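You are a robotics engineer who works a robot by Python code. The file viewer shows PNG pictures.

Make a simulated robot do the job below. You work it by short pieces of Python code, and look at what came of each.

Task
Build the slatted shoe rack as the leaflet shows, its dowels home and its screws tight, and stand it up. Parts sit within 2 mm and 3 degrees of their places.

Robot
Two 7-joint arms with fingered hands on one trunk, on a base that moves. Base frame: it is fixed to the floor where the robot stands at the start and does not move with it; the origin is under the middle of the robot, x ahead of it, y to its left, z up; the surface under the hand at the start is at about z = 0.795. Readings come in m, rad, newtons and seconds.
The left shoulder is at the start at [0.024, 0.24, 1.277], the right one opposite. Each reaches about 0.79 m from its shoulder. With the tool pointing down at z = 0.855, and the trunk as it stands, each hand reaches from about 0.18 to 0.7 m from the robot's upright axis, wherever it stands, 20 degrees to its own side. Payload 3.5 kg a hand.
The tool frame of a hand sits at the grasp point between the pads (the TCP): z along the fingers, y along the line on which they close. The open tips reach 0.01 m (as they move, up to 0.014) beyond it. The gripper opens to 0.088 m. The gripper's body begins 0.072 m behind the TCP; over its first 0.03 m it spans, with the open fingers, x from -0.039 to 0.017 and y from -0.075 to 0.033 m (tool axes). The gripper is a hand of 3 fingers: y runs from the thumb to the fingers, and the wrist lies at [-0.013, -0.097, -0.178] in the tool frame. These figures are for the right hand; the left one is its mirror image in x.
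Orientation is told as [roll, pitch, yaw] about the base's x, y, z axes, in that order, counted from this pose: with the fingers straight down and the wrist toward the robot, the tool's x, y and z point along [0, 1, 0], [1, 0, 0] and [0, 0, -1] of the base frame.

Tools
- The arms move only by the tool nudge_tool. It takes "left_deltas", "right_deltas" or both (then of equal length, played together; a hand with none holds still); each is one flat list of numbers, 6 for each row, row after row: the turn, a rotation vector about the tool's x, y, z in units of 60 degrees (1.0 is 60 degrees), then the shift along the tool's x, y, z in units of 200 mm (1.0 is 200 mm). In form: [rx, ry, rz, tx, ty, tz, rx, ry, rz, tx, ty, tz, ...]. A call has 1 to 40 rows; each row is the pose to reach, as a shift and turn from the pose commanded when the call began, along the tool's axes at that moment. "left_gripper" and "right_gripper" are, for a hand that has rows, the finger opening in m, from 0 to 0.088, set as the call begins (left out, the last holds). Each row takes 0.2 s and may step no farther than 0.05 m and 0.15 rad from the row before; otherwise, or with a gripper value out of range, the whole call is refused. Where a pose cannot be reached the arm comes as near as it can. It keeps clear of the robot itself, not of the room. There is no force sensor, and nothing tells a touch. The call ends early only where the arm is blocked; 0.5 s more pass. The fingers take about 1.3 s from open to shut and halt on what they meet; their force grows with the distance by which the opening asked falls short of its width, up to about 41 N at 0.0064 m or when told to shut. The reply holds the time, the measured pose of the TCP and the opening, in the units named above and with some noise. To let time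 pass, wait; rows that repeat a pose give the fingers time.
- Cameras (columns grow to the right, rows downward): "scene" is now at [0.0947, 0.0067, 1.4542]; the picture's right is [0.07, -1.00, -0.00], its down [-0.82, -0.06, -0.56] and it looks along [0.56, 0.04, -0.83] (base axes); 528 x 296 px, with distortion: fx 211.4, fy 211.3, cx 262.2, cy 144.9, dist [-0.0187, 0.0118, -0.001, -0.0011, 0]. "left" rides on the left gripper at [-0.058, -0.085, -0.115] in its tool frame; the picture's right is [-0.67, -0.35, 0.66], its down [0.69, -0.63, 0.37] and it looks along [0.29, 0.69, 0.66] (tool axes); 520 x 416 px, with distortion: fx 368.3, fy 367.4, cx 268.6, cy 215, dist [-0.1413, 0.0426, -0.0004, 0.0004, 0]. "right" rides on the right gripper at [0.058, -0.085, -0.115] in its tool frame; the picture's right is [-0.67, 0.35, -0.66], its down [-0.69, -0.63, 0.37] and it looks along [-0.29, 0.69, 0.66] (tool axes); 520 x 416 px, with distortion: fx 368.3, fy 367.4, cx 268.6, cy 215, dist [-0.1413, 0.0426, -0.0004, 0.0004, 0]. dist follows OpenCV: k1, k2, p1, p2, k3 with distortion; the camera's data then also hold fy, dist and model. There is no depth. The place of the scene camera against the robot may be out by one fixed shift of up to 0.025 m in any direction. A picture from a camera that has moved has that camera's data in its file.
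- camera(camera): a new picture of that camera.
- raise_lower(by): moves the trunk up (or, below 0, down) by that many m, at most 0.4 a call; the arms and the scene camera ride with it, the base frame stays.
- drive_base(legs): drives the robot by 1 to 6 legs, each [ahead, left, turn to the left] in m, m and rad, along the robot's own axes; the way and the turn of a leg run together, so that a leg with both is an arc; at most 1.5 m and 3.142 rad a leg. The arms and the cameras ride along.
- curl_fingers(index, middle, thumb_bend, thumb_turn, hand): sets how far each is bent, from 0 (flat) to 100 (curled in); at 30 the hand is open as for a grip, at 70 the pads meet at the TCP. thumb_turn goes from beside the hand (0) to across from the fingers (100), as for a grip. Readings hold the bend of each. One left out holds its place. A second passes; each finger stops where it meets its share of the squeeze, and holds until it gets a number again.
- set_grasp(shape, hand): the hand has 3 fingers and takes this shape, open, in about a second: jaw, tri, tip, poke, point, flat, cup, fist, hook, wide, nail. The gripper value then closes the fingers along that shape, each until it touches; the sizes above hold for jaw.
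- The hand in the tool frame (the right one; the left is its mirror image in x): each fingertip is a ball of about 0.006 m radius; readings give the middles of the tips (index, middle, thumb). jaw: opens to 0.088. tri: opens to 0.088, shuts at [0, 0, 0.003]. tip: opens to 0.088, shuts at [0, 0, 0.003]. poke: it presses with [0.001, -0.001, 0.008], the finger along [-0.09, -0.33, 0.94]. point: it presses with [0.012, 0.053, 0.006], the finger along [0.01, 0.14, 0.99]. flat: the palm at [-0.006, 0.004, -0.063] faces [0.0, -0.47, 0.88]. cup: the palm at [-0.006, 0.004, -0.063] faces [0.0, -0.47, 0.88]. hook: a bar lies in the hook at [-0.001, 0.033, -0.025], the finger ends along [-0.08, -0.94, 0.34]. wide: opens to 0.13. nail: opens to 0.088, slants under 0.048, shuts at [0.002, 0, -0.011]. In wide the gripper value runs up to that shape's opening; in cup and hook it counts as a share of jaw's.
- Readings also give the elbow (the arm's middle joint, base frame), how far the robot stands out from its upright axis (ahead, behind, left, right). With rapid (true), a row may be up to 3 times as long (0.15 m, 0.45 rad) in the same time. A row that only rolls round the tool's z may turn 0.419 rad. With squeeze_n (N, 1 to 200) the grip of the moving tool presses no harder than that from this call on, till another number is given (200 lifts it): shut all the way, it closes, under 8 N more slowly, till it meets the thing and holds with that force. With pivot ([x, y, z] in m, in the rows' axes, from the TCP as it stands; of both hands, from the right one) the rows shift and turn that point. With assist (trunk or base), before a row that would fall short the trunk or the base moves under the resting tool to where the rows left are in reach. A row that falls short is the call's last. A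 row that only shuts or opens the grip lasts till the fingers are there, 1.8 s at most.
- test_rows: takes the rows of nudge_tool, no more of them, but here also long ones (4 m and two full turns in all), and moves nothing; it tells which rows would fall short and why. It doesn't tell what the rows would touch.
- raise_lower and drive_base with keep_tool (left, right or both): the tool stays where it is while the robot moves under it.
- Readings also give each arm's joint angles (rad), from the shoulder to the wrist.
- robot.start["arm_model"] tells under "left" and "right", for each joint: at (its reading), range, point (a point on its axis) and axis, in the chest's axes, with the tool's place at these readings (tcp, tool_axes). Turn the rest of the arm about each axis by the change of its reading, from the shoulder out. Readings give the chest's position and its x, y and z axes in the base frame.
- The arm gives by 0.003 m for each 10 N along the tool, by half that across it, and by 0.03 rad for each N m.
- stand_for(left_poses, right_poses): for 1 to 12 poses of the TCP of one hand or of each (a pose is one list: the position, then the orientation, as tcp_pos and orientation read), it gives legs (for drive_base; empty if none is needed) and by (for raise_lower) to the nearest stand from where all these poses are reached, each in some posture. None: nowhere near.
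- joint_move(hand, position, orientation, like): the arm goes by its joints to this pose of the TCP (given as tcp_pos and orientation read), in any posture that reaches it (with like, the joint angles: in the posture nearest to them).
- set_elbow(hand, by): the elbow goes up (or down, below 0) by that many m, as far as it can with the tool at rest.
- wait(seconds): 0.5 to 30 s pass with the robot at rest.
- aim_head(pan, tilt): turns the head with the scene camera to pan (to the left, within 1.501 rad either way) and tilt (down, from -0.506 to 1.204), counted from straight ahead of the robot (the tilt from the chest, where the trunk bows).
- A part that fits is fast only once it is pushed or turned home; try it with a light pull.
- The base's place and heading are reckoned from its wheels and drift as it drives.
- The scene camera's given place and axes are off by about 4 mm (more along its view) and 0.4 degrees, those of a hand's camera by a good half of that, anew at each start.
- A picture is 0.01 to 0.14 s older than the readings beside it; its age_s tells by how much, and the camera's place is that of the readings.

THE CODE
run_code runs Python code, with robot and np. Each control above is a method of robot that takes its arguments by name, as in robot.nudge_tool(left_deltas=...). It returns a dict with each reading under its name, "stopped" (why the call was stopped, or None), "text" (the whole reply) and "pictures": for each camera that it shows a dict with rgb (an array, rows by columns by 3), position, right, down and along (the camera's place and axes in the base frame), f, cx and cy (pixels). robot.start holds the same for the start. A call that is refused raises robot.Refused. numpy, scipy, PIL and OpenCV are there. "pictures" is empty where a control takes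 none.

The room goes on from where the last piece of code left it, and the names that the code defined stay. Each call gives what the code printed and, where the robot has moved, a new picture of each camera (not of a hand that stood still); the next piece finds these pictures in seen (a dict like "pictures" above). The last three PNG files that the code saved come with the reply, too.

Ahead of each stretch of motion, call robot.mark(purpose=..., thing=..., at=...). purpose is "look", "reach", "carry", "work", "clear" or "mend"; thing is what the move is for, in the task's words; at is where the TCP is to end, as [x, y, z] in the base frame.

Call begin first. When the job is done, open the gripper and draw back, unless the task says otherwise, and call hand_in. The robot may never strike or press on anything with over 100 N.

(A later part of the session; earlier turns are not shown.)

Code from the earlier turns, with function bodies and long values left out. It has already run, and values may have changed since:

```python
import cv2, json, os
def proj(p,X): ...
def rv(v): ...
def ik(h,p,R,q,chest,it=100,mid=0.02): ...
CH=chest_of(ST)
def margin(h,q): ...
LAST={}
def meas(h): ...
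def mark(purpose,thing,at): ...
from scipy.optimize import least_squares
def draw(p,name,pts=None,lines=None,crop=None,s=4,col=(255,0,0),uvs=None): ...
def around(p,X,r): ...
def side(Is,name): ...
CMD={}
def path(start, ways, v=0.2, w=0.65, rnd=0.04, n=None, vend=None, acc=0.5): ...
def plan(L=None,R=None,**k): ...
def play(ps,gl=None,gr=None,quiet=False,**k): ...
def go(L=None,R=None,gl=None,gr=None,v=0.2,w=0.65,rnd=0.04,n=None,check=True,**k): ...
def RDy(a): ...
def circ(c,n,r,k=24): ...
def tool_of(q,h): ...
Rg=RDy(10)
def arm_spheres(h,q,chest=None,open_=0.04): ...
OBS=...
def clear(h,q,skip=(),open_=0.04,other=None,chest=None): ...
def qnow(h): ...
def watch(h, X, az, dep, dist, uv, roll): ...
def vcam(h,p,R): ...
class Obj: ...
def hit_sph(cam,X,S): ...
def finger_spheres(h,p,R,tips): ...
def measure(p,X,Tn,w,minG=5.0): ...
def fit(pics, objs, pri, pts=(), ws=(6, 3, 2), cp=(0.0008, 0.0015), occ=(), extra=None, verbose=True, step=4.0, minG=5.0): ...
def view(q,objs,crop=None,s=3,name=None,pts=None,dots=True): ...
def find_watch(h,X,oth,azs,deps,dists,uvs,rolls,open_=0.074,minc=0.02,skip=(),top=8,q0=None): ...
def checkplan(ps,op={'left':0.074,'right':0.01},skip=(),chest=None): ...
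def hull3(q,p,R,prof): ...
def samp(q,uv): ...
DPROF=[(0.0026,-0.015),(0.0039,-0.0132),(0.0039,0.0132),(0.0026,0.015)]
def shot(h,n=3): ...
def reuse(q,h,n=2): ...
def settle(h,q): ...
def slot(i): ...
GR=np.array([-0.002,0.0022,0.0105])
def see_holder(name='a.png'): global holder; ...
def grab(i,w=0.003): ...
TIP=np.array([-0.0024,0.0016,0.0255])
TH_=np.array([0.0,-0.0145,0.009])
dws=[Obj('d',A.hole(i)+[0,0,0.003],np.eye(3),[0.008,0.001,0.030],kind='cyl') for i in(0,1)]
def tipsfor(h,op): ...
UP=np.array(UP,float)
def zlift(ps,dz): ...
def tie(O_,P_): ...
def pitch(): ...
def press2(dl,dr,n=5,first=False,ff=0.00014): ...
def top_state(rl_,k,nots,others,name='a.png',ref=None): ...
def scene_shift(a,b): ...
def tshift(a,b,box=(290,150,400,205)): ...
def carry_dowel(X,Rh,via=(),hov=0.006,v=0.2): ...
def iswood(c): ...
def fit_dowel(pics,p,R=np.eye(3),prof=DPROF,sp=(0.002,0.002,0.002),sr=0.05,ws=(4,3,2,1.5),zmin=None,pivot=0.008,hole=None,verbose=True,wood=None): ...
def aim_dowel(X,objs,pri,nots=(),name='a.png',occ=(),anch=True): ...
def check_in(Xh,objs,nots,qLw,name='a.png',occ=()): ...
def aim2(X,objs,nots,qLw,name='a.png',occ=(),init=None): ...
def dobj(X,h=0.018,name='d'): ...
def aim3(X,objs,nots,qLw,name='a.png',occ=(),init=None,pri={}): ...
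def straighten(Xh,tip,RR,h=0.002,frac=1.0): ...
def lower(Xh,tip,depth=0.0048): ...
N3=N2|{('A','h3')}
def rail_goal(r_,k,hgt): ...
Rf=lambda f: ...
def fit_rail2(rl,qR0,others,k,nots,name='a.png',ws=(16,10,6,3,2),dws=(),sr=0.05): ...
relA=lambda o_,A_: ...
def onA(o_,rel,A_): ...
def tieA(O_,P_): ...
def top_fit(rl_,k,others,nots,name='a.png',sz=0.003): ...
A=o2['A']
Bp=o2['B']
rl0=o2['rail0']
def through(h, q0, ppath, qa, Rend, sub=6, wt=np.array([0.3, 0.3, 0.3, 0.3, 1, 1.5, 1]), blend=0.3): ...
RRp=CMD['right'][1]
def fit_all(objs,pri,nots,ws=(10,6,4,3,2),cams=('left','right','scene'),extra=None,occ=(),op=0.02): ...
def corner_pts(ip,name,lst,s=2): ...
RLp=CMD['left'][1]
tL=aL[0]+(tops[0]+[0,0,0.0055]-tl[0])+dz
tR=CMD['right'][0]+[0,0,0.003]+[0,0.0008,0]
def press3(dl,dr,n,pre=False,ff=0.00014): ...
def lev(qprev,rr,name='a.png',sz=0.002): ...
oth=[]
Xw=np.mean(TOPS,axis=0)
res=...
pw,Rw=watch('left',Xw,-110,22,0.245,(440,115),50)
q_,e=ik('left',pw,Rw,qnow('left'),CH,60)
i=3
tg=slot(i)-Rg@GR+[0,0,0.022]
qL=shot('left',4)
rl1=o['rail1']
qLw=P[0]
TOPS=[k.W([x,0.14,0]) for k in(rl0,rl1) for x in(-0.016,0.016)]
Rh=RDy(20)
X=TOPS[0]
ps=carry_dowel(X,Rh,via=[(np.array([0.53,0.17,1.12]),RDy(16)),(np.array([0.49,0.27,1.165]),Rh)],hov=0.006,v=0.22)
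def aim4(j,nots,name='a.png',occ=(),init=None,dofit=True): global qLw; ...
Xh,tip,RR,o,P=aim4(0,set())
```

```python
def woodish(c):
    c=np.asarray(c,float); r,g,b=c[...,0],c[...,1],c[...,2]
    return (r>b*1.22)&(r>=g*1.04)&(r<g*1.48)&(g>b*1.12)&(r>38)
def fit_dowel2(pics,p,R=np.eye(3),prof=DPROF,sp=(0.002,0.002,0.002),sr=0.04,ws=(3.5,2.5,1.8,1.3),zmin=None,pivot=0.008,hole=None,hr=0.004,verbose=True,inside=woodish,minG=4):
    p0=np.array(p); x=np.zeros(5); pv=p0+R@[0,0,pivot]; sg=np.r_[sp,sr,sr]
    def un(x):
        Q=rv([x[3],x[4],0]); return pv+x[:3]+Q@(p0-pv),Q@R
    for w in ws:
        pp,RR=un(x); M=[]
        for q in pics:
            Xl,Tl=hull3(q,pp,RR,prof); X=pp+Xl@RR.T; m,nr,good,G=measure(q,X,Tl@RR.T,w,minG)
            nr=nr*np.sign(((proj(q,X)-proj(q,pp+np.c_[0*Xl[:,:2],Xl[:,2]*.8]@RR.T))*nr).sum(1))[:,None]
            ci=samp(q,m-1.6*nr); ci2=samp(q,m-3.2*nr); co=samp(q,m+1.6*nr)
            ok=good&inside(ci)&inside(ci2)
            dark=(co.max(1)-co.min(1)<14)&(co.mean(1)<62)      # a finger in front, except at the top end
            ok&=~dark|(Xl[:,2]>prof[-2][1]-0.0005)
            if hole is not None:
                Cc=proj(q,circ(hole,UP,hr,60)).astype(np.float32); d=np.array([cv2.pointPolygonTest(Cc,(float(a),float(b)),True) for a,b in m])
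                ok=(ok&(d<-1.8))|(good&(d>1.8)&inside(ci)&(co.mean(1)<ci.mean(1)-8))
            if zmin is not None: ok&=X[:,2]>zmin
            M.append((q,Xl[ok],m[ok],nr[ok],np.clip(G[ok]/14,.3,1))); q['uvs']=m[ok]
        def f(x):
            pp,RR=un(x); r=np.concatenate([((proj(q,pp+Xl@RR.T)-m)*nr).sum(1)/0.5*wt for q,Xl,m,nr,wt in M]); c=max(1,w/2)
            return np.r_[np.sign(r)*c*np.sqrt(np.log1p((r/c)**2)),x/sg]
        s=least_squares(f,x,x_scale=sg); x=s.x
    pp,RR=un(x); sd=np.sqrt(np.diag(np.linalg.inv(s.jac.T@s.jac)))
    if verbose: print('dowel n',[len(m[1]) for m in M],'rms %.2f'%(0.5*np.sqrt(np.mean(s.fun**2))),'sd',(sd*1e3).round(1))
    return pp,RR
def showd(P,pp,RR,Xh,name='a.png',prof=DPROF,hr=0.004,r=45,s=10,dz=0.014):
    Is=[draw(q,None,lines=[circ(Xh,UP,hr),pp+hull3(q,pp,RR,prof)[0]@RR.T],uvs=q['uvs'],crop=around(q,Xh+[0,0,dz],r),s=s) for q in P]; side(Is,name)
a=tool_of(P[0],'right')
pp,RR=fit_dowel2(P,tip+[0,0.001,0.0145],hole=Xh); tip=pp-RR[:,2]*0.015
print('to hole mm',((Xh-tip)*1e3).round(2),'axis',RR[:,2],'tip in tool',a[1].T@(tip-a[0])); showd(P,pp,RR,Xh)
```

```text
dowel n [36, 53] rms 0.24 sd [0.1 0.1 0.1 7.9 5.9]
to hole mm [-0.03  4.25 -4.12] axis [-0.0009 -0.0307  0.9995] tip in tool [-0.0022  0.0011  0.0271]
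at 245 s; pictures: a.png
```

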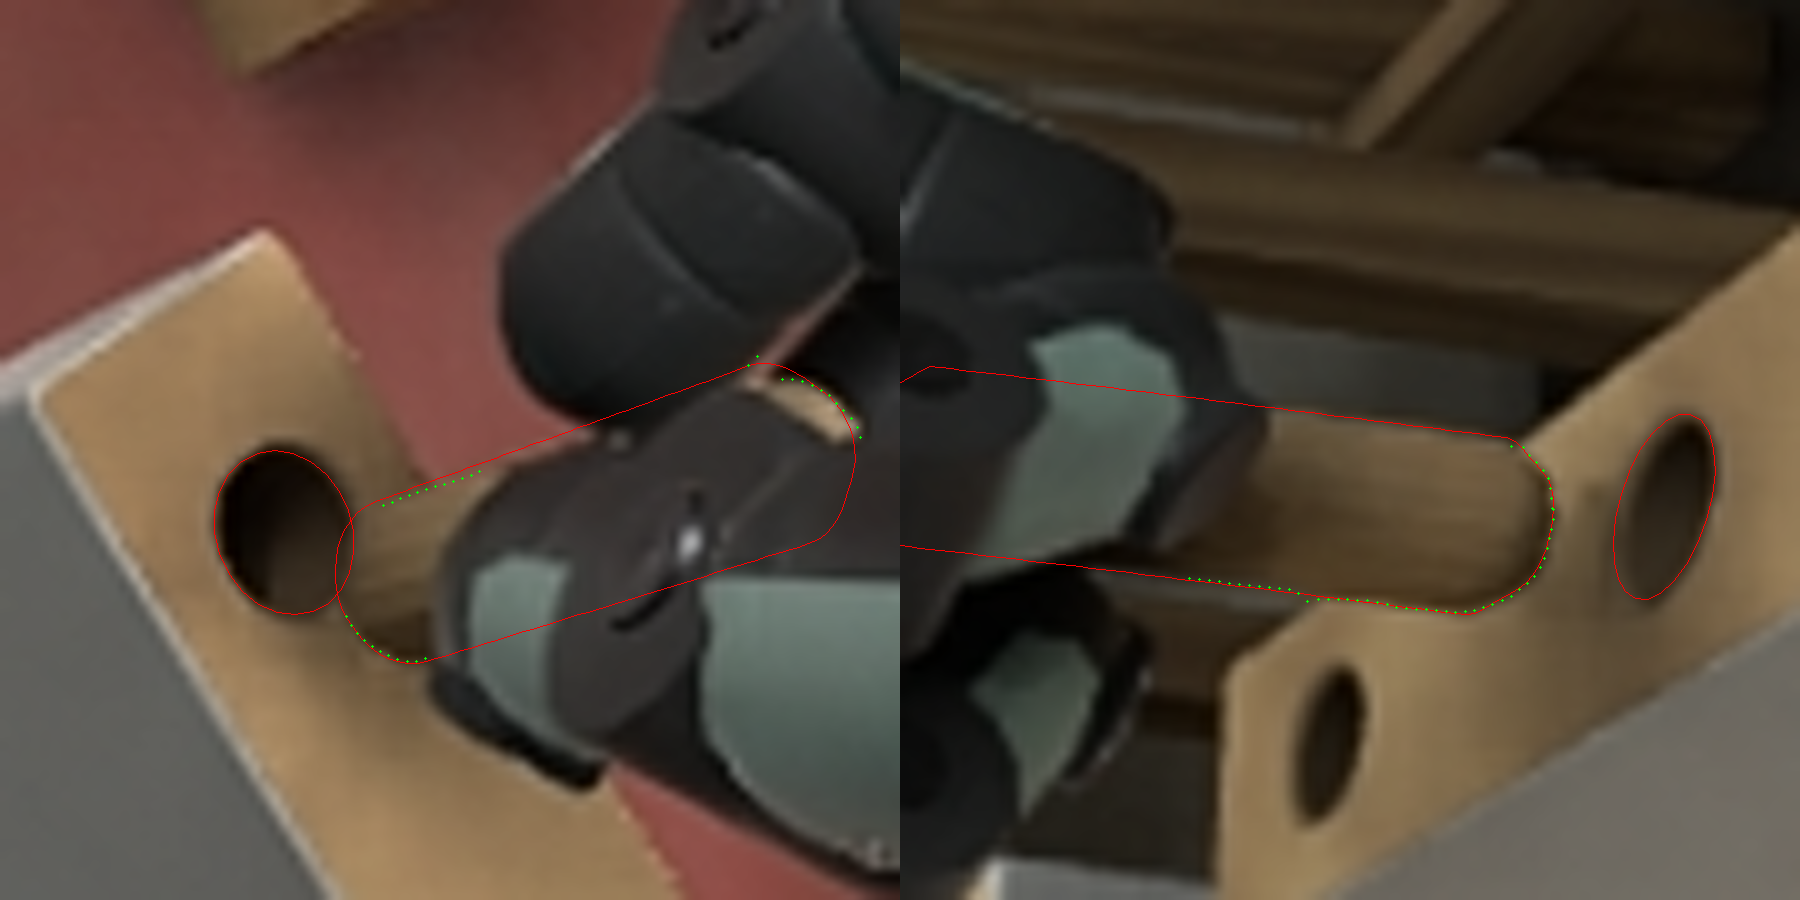

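```python
def aim4(j,nots,name='a.png',occ=(),init=None,ws=(16,9,5,3,2),zmin=None):
    global qLw
    qs=[shot('right',4),reuse(qLw,'left',4)]
    for q in qs: q['not']=set(nots)|{'A','B'}
    qs[0]['cp']=(0.003,0.003); qs[1]['cp']=(0.002,0.002)
    o,P=fit(qs,[rl0,rl1],{},ws=ws,step=4,occ=occ,verbose=False); a=settle('right',P[0]); Xh=TOPS[j]; qLw=P[1]
    pp,RR=fit_dowel2(P,a[0]+a[1]@((init if init is not None else np.array([-0.0022,0.001,0.027]))-[0,0,0.015]),hole=Xh,zmin=zmin); tip=pp-RR[:,2]*0.015
    print('to hole mm',((Xh-tip)*1e3).round(2),'axis',RR[:,2],'tip in tool',a[1].T@(tip-a[0])); showd(P,pp,RR,Xh,name)
    return Xh,tip,RR,o,P,a[1].T@(tip-a[0])
ti=a[1].T@(tip-a[0]); straighten(Xh+[0.0002,0.0002,0],tip,RR,0.0022,0.5)
Xh,tip,RR,o,P,ti=aim4(0,set(),init=ti)
```

```text
["right joints allow a turn about the tool's z of: [0.873, -2.618]"]
right true-cmd mm [-0.9  1.4  0.9] mrad [ 8.5 -6.9  5.4]
dowel n [39, 54] rms 0.22 sd [ 0.1  0.2  0.1 10.5  5.8]
to hole mm [ 0.55 -1.42 -3.1 ] axis [ 0.0047 -0.028   0.9996] tip in tool [-0.0023  0.0011  0.0272]
at 246 s; pictures: scene, right, a.png
```

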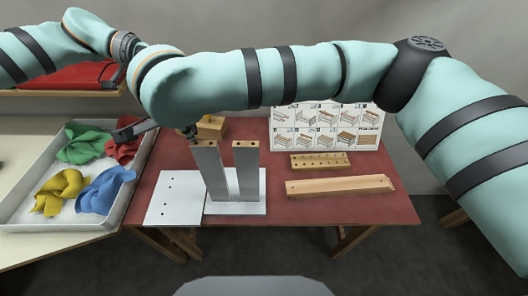

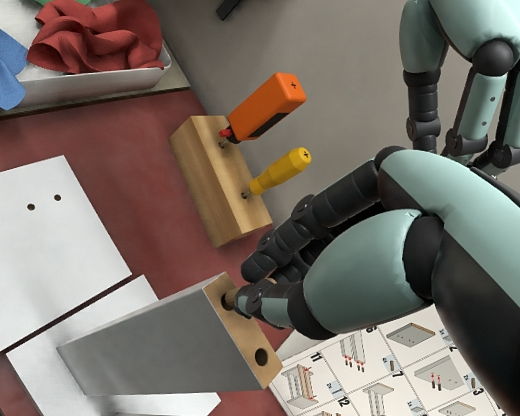

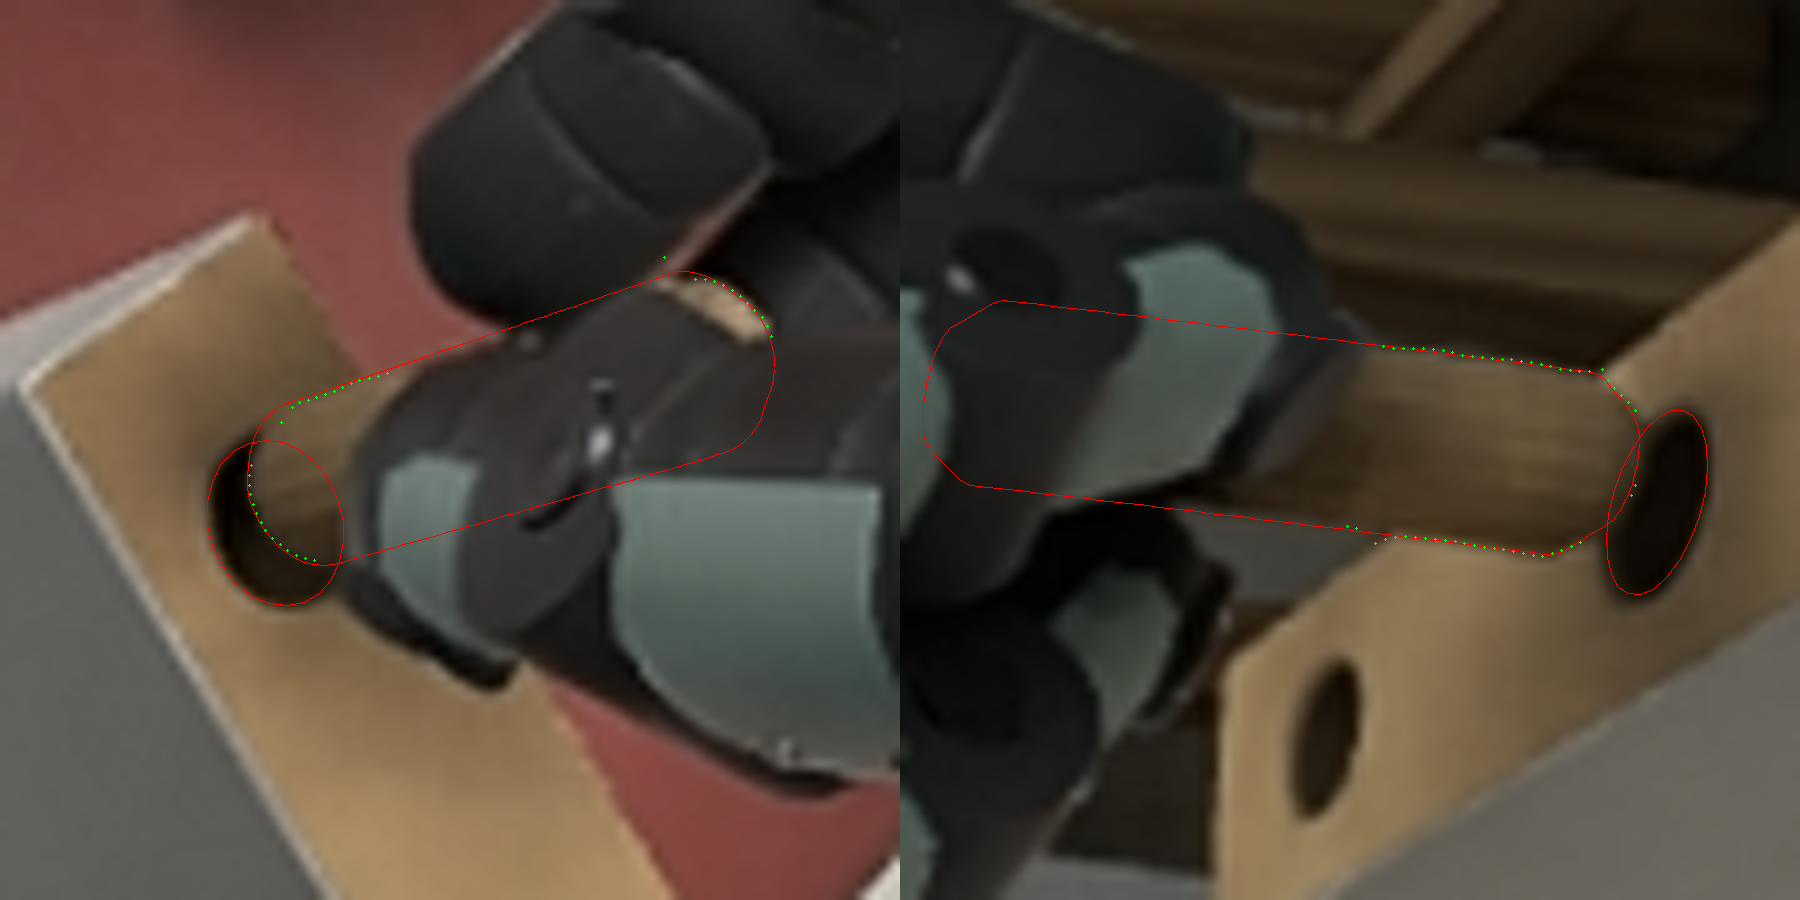

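```python
lower(Xh+[0.0002,0.0001,0],tip,0.0052)
def in_check(j,nots,occ=(),h=0.0275,name='a.png'):
    global qLw
    qs=[shot('right',3),reuse(qLw,'left',3)]
    for q in qs: q['not']=set(nots)|{'A','B'}
    qs[0]['cp']=(0.003,0.003); qs[1]['cp']=(0.001,0.002)
    o,P=fit(qs,[rl0,rl1],{},ws=(12,7,4,2),step=4,occ=occ,verbose=False); Xh=TOPS[j]; qLw=P[1]
    pp,RR=fit_dowel2(P,Xh+[0,0,h-0.015],zmin=Xh[2]+0.002,sp=(0.001,0.001,0.003),ws=(5,3.5,2.5,1.5)); top=pp+RR[:,2]*0.015
    print('top mm',((top-Xh)*1e3).round(1),'foot',((top-RR[:,2]*(top[2]-Xh[2])-Xh)*1e3).round(1),RR[:,2]); showd(P,pp,RR,Xh,name); return top,P
HN=lambda n:{('rail%d'%(j//2),'h%d'%(2+j%2)) for j in range(n)}
top,P=in_check(0,HN(1))
```

```text
["right joints allow a turn about the tool's z of: [0.873, -2.443]"]
dowel n [26, 21] rms 0.21 sd [ 0.3  0.1  0.4  8.  18. ]
top mm [-0.3 -0.6 28.9] foot [0.  0.2 0. ] [-0.0134 -0.0257  0.9996]
at 248 s; pictures: scene, right, a.png
```

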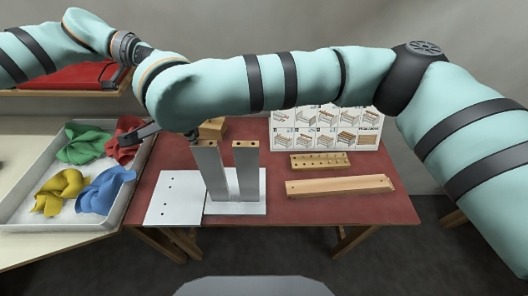

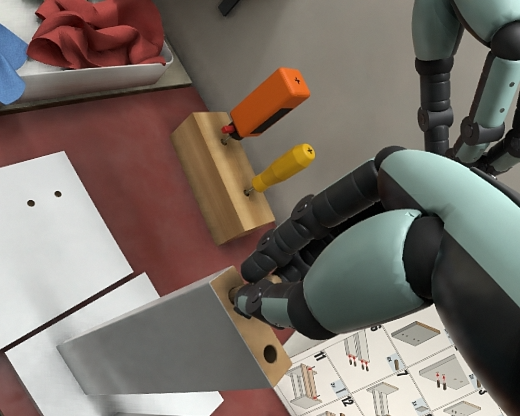

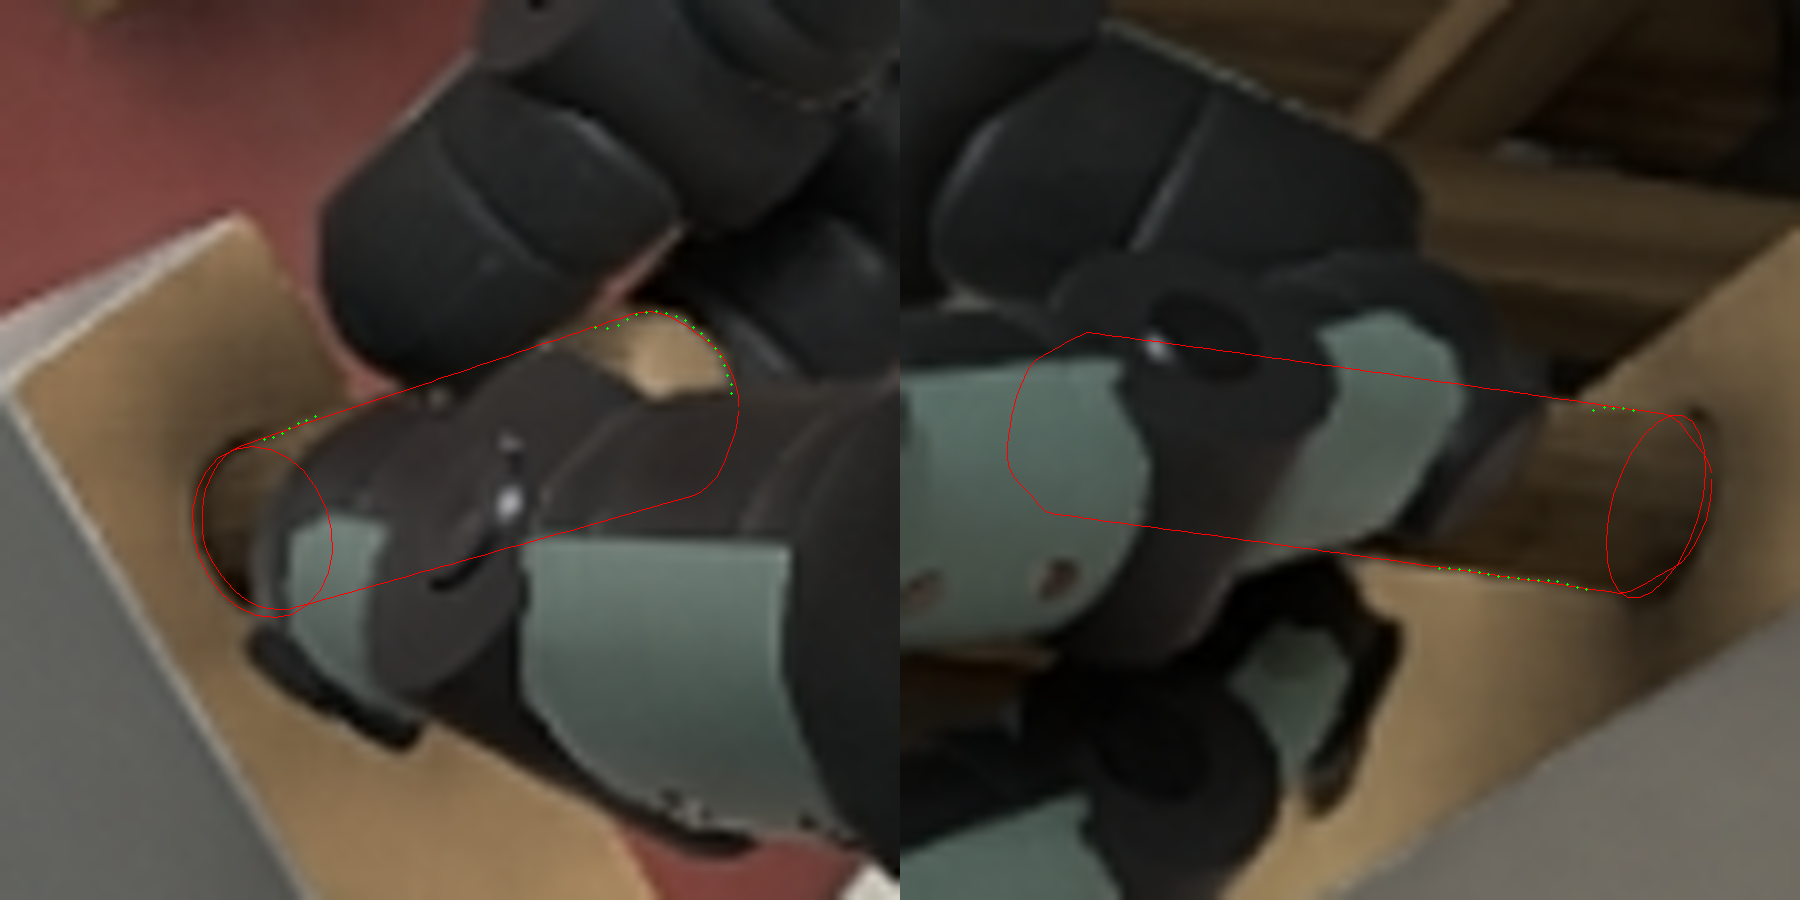

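```python
def wiggle(dz=0.003,r=0.0007,c=(0,0)):
    p0,R0=CMD['right']; n=5
    play({'right':[(p0+[c[0]+r*np.cos(a)*(i<n-1),c[1]+r*np.sin(a)*(i<n-1),-dz*(i+1)/n],R0) for i,a in enumerate(np.arange(n)*np.pi/2)]},quiet=True)
wiggle(c=(0.0002,0.0003)); top,P=in_check(0,HN(1))
```

```text
["right joints allow a turn about the tool's z of: [0.873, -2.443]"]
dowel n [25, 14] rms 0.22 sd [ 0.4  0.1  0.5  9.3 23.5]
top mm [-0.2 -0.1 28.6] foot [0.  0.1 0. ] [-0.0074 -0.0083  0.9999]
at 249 s; pictures: scene, a.png
```

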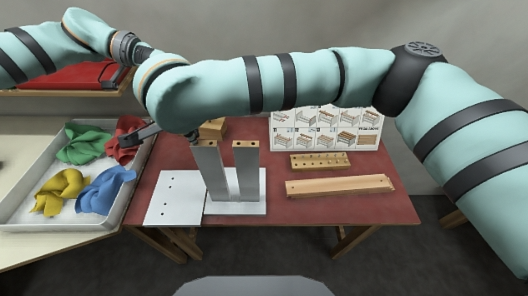

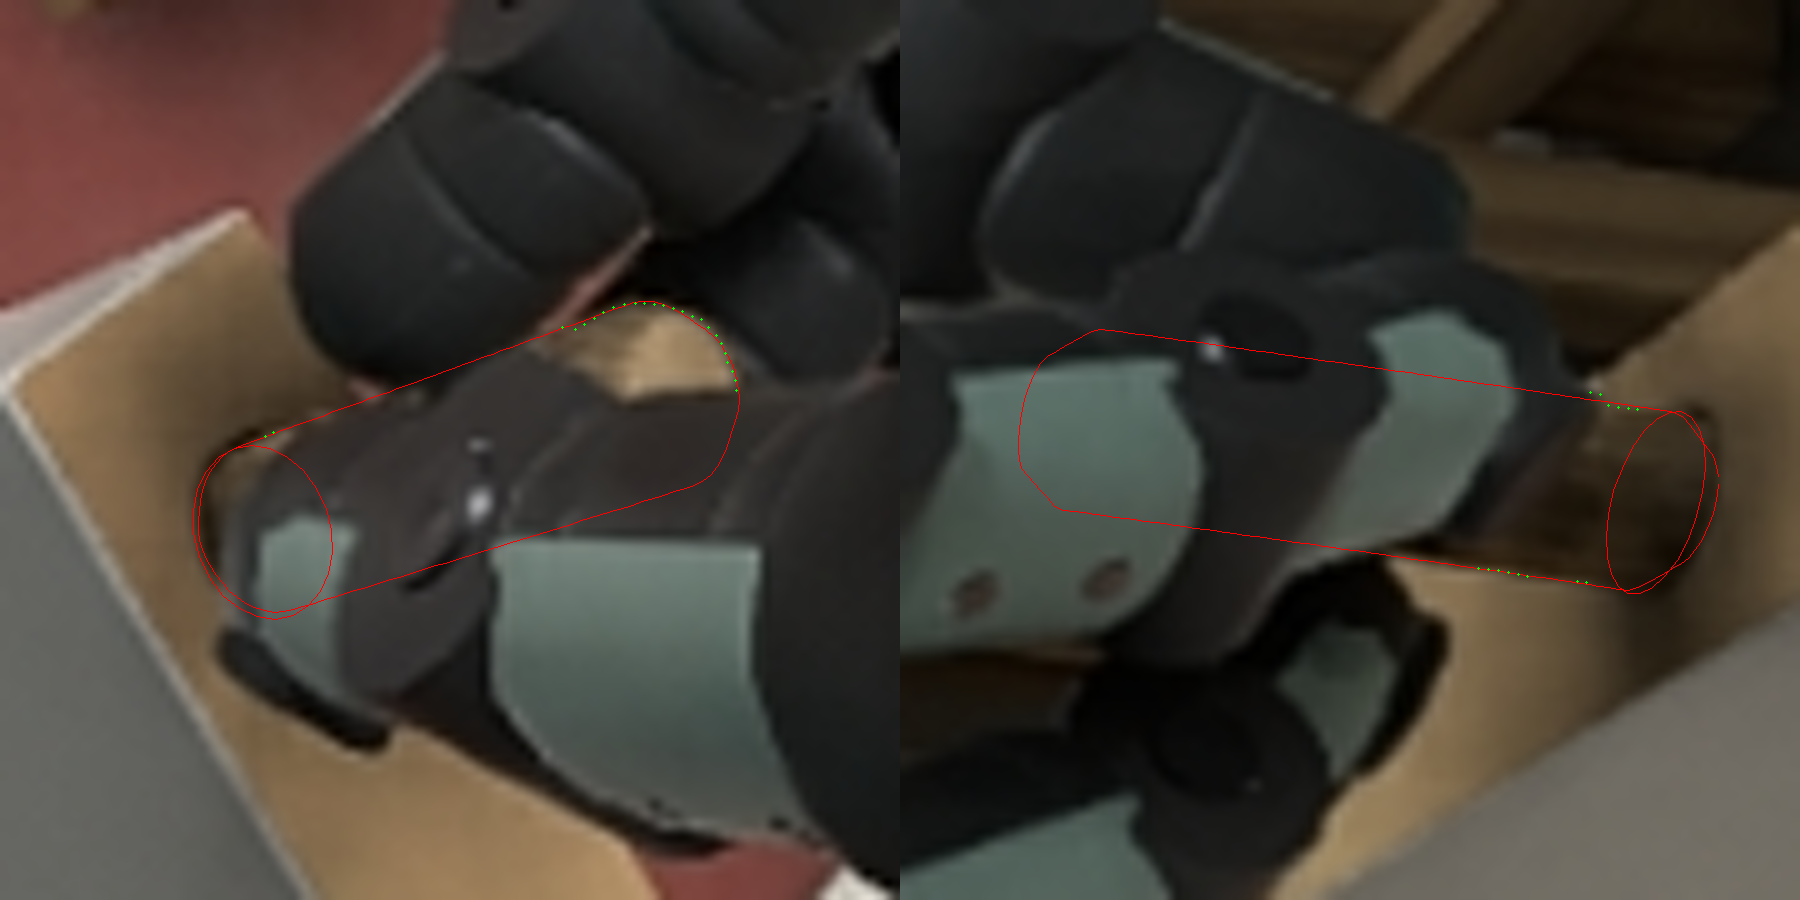

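```python
Rp=RDy(20); X=TOPS[0]; mark('work','dowel',X+[0,0,0.012]-Rp@TH_)
def thumb_over2(Xh,hgt,Rp):
    p0,R0=CMD['right']; tgp=Xh+[0,0,hgt+0.004]-Rp@TH_
    ps={'right':[(p0,R0)]*2+path((p0,R0),[([p0[0],p0[1],tgp[2]],R0),(tgp,Rp)],v=0.08,rnd=0.005)}
    return play(ps,gr=0.016,quiet=True)
thumb_over2(X,0.0285,Rp)
top,P=in_check(0,HN(1)); a=settle('right',P[0]); T=a[0]+a[1]@TH_; print('thumb-top',((T-top)*1e3).round(1),LAST['right_fingertips'])
```

```text
["right joints allow a turn about the tool's z of: [1.047, -2.443]"]
dowel n [81, 103] rms 0.25 sd [0.  0.  0.1 4.8 4. ]
top mm [-0.2 -0.2 26.9] foot [-0.1 -0.1  0. ] [-0.0046 -0.0026  1.    ]
right true-cmd mm [ 0.1 -0.6  0.2] mrad [ 7.7 -4.   3.2]
thumb-top [ 0.4 -0.4  5.7] [[0.0044, 0.0136, 0.0031], [-0.0092, 0.0136, 0.005], [-0.0001, -0.015, 0.0038]]
at 252 s; pictures: scene, right, a.png
```

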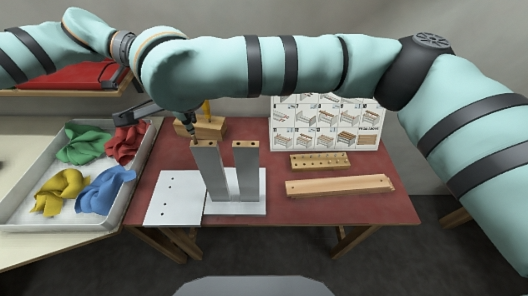

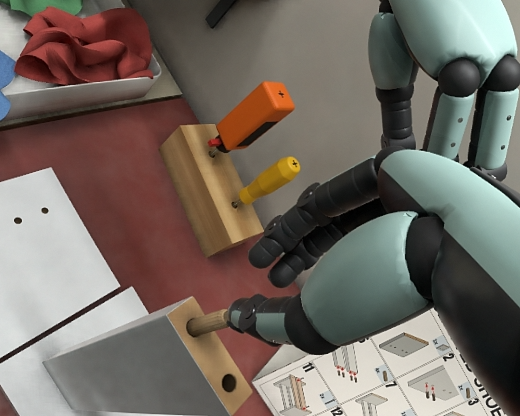

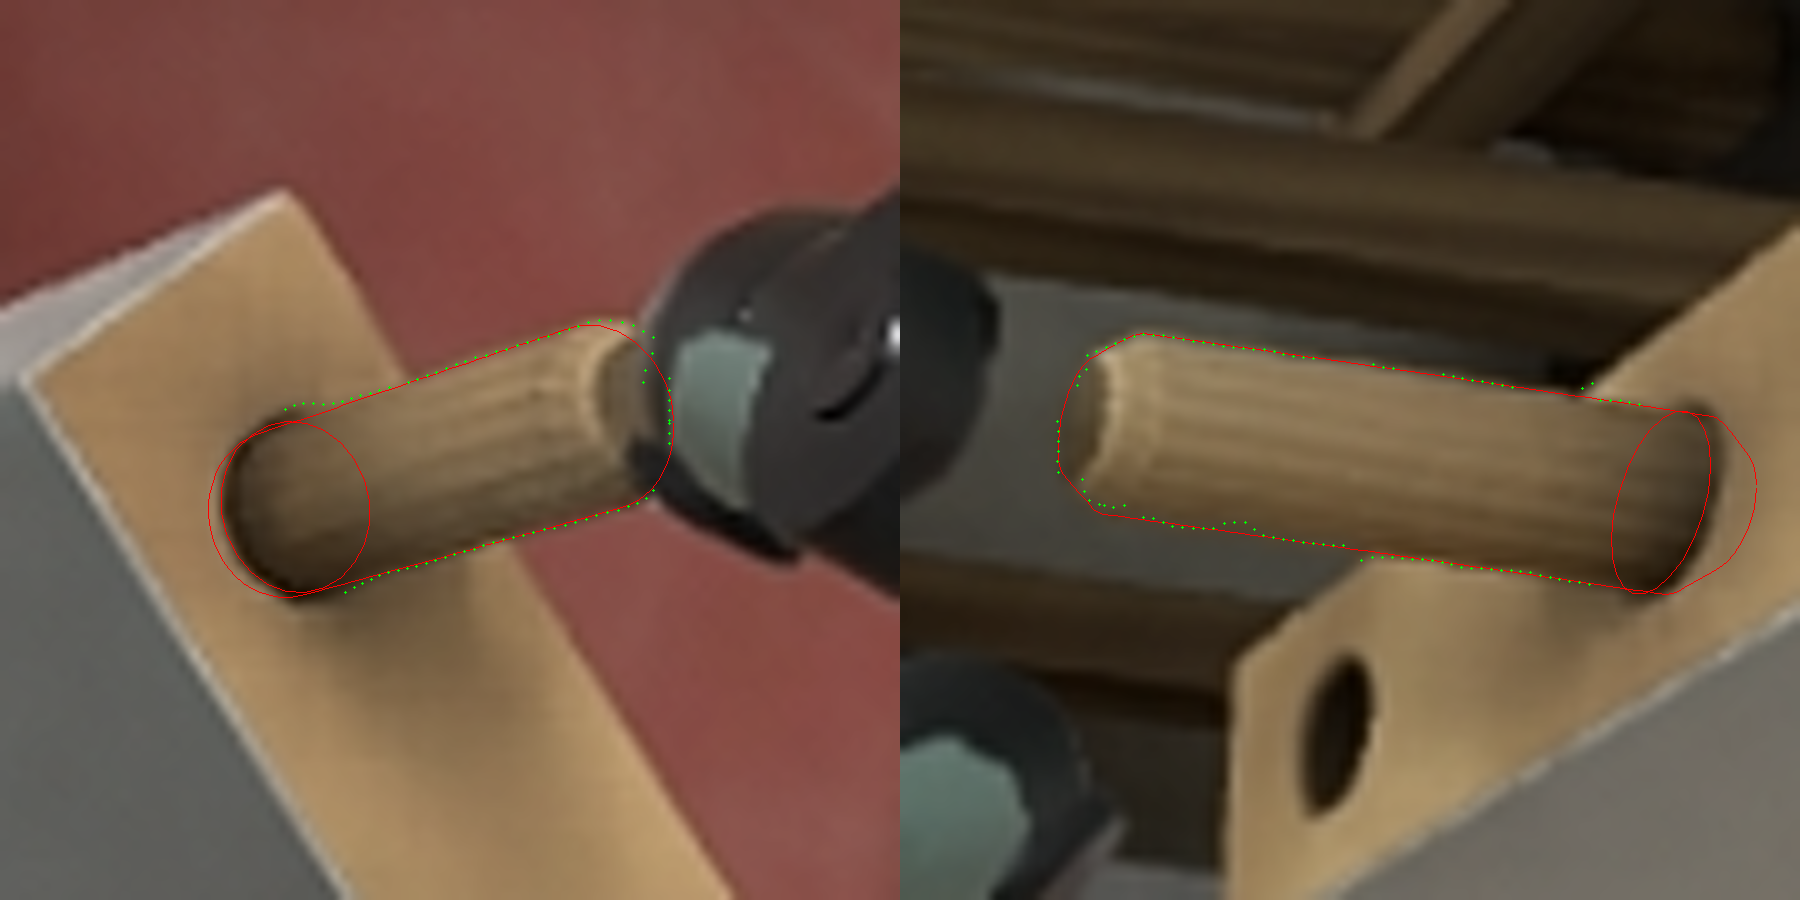

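```python
def press_top(top,T,home,over=0.017,ff=0.10):
    p0,R0=CMD['right']; p1=p0+(top-T)*[1,1,0]+[0,-0.0003,0]; pe=p1+[ff*over,0,home-T[2]-over]; g=T[2]-top[2]-0.0025
    mark('work','dowel',pe+[0,0,over]); s=(p1-[0,0,max(g,0)],R0)
    ps=[s]+path(s,[(pe,R0)],v=0.03,acc=0.25)+[(pe,R0)]*2; off=meas('right')[0]-p0
    r=play({'right':ps},quiet=True); print('gives mm',((meas('right')[0]-off-pe)*1e3).round(1),r['right_fingertips'][2])
    mark('clear','dowel',p1); go(R=[(p1+[0,0,-0.008],R0)],v=0.1,check=False,quiet=True)
press_top(top,T,X[2]+0.012)
top,P=in_check(0,HN(1),h=0.012)
```

```text
["right joints allow a turn about the tool's z of: [1.047, -2.094]"]
gives mm [-3.   0.1 15.9] [0.0003, -0.0131, 0.003]
["right joints allow a turn about the tool's z of: [1.047, -2.443]"]
dowel n [42, 51] rms 0.33 sd [ 0.1  0.1  0.1 17.5 16.5]
top mm [ 0.1 -0.2 11.9] foot [-0.2 -0.3  0. ] [0.0209 0.0141 0.9997]
at 256 s; pictures: scene, right, a.png
```

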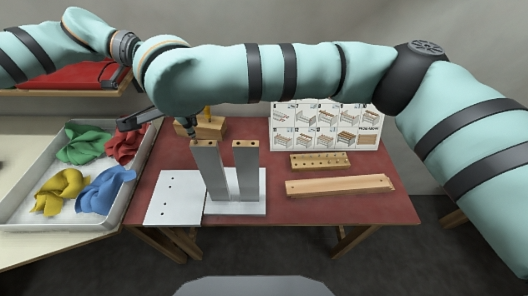

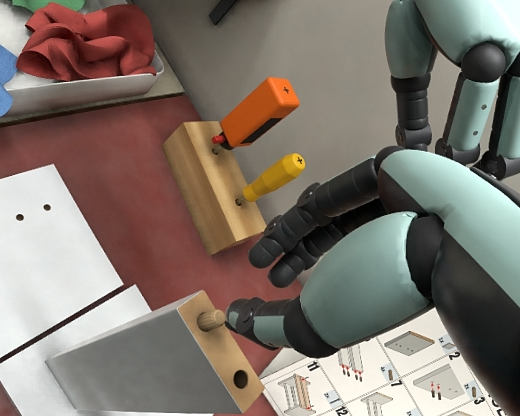

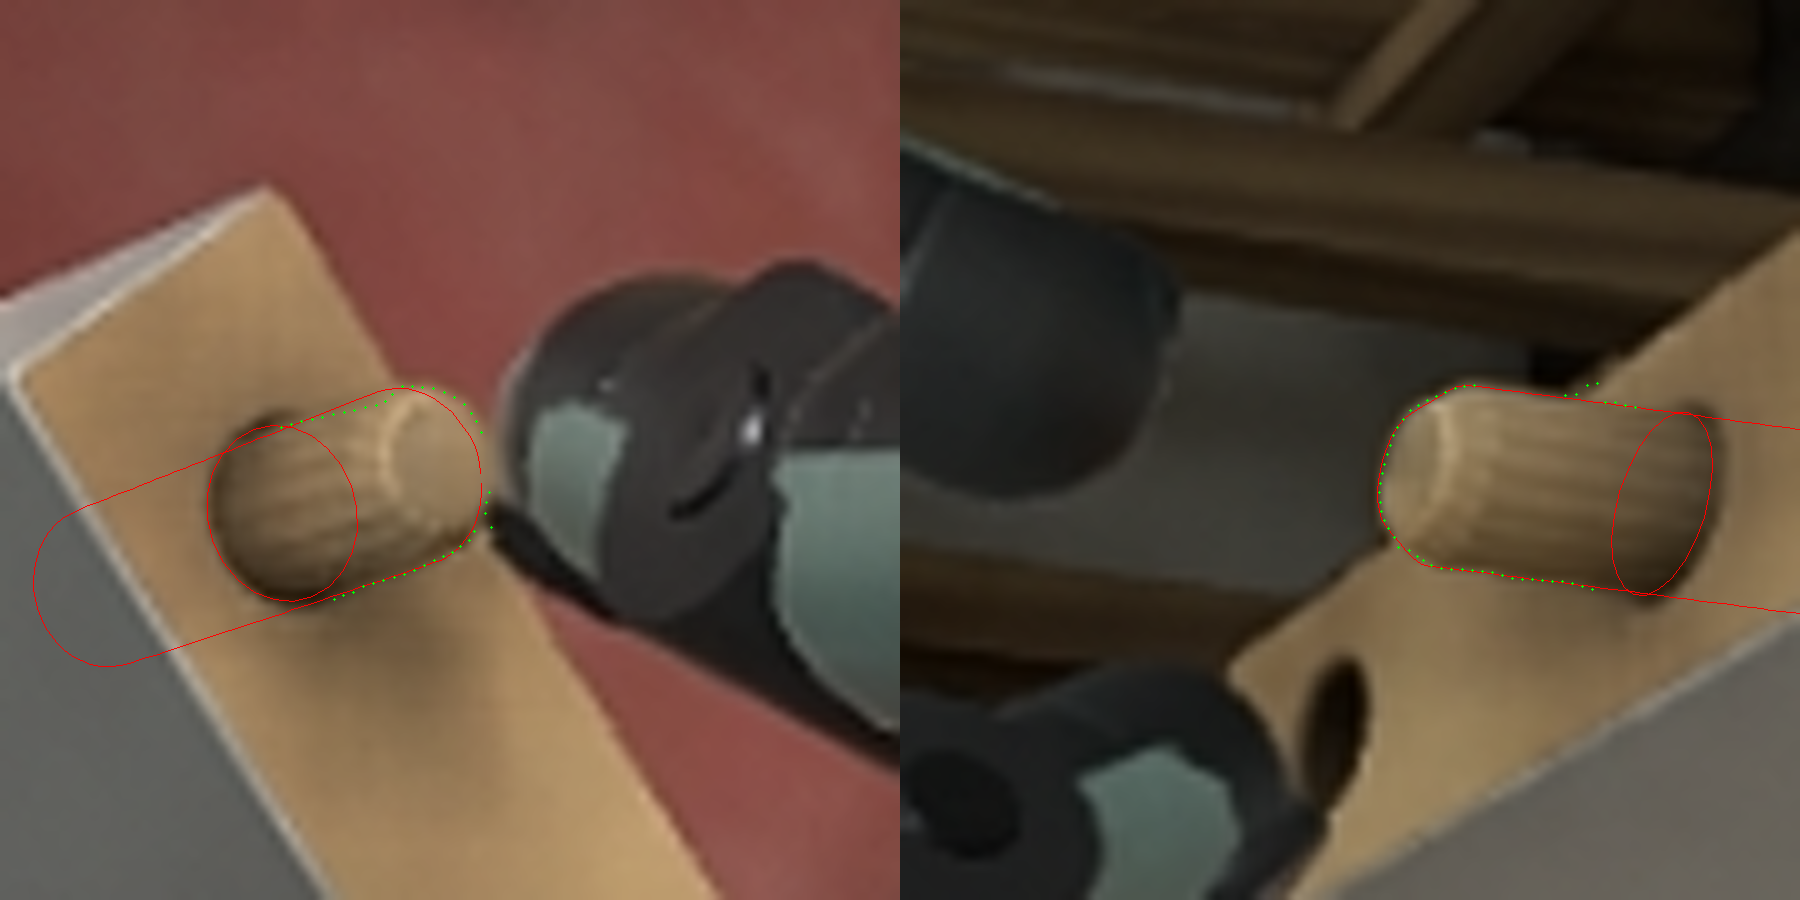

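```python
def to_slot(i):
    p0=CMD['right'][0]; tg=slot(i)-Rg@GR+[0,0,0.022]; mark('reach','dowel',tg-[0,0,0.022])
    ps=plan(R=[(p0+[0.003,-0.03,0.022],CMD['right'][1]),(np.array([0.52,0.20,1.125]),RDy(17)),(tg+[-0.01,0.02,0.06],Rg),(tg,Rg)],v=0.24,rnd=0.05)
    checkplan(ps,op={'left':0.004,'right':0.016}); play(ps); return see_holder('b.png')
q=to_slot(4)
```

```text
right ik err 0.0002 max dq [0.1  0.13 0.03 0.13 0.11 0.13 0.09] end [ 0.76  0.91 -1.14  1.45  0.86 -0.78  1.04] [(16, 'ot'), (20, 'ot'), (43, 'ra'), (36, 'ra'), (36, 'ra'), (60, 'ra'), (89, 'ra'), (99, 'ra'), (95, 'ra'), (106, 'ra'), (110, 'ho'), (76, 'ho'), (40, 'ho'), (16, 'ho'), (8, 'ho')]
every row is in reach
right n 15 at [0.6107 0.0185 0.8532] err mm [ 1.5  4.9 -0.8] rot [ 0.004 -0.009  0.003] grip 0.0167 q [ 0.77  0.91 -1.14  1.48  0.84 -0.8   1.07]
["right joints allow a turn about the tool's z of: [2.269, -0.349]"]
n 163 rms px 0.18
  holder p [0.6248 0.0428 0.808 ] z-axis [0. 0. 1.] x-axis [0.9981 0.0623 0.    ] dim [ 60.1 209.9  27. ] | d [-0.  -0.   0.   0.   0.  -1.3] sd [0.1 1.  0.  0.  0.  1.9 0.  0.  0. ]
  cam right [-1.4  0.8  1.3 -3.6 -3.5 -1.6]
right true-cmd mm [ 0.3  3.3 -1.5] mrad [ 3.  -7.2  3.9]
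at 260 s; pictures: scene, right, b.png
```

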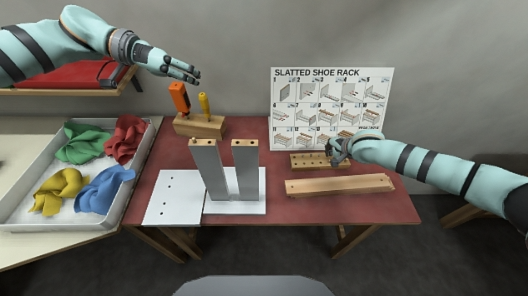

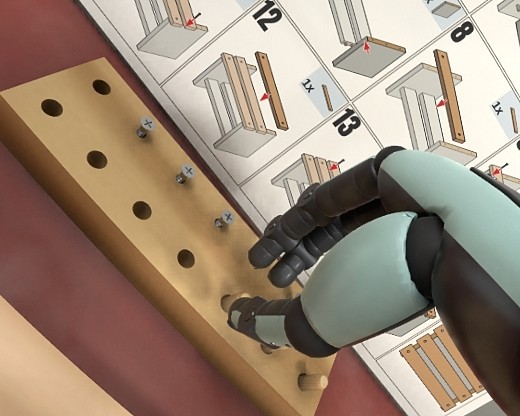

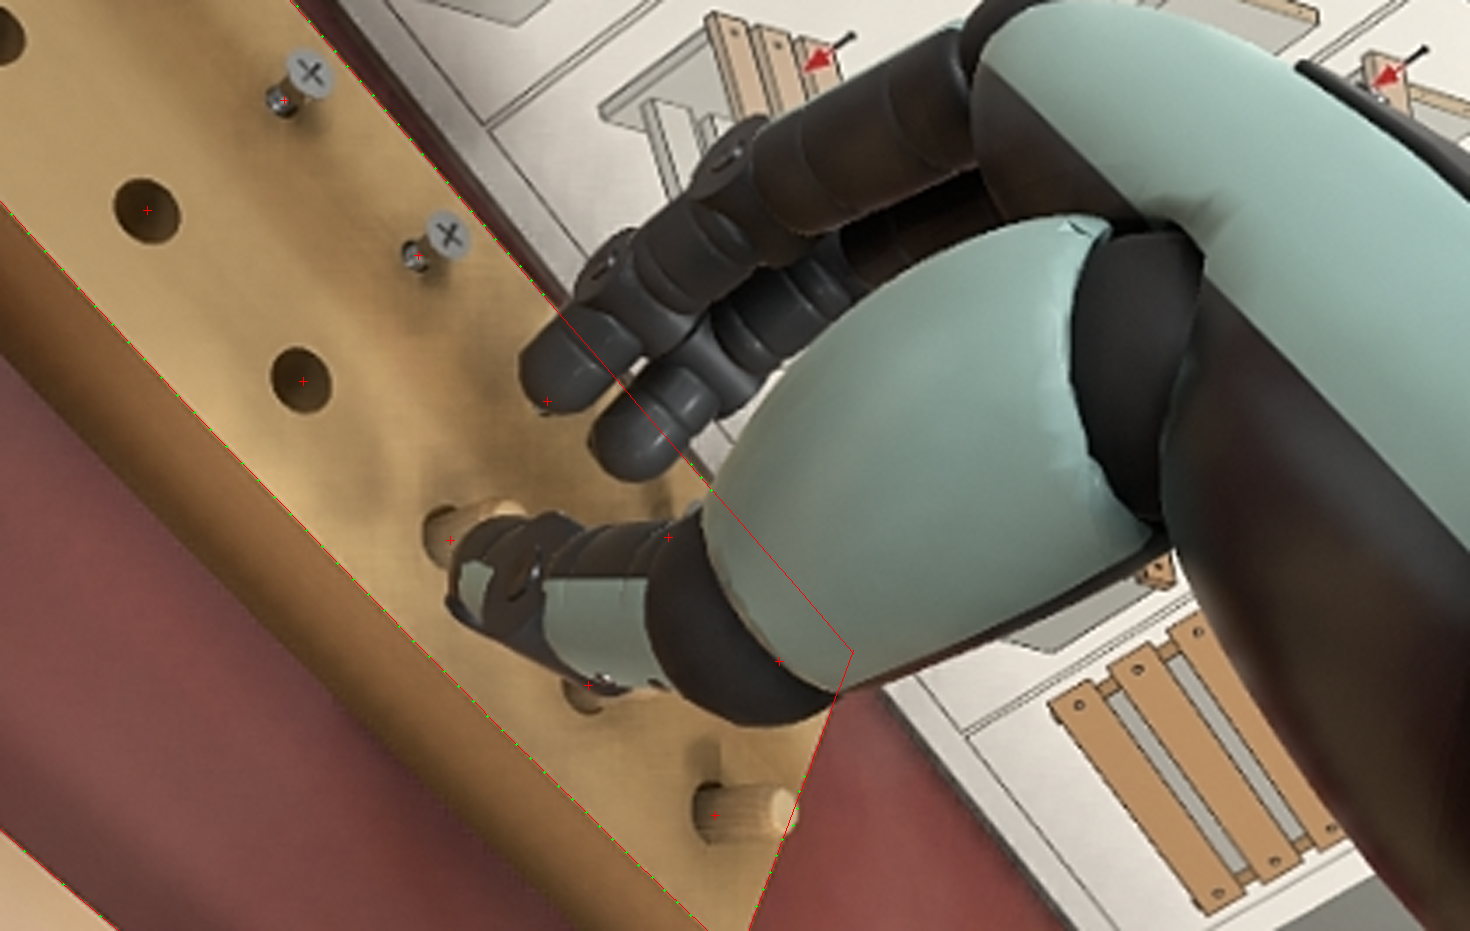

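```python
grab(4)
j=1; X=TOPS[j]
ps=carry_dowel(X+[0,0.003,0],Rh,via=[(np.array([0.53,0.17,1.12]),RDy(16)),(np.array([0.49,0.26,1.165]),Rh)],hov=0.005,v=0.22); play(ps)
dtop=lambda n:[Obj('d',TOPS[k]+[0,0,-0.003],np.eye(3),dws[0].dim,[],kind='cyl') for k in range(n)]
Xh,tip,RR,o,P,ti=aim4(j,HN(j),occ=dtop(j))
```

```text
["right joints allow a turn about the tool's z of: [2.094, -0.175]"]
right n 1 at [0.6094 0.0151 0.8356] err mm [0.2 1.6 3.6] rot [ 0.004 -0.009  0.003] grip 0.0056 q [ 0.75  0.88 -1.15  1.41  0.81 -0.74  1.04]
["right joints allow a turn about the tool's z of: [2.094, -0.175]"]
[[0.0054, 0.0068, 0.002], [-0.0095, 0.0084, 0.0031], [-0.0006, -0.0068, 0.0024]]
right n 19 at [0.4787 0.3714 1.1261] err mm [-1.   1.9  3. ] rot [-0.001 -0.009  0.001] grip 0.0064 q [ 1.59  0.4  -1.25  1.88  1.51 -1.81  2.03]
["right joints allow a turn about the tool's z of: [1.047, -2.618]"]
right true-cmd mm [ 2.8 -3.5  0.8] mrad [ 6.6 -0.9 13.5]
dowel n [56, 59] rms 0.28 sd [0.1 0.1 0.1 6.5 5.7]
to hole mm [ 0.29 -0.91 -6.91] axis [ 0.0559 -0.0504  0.9972] tip in tool [-0.0002 -0.0009  0.0244]
at 267 s; pictures: scene, right, a.png
```

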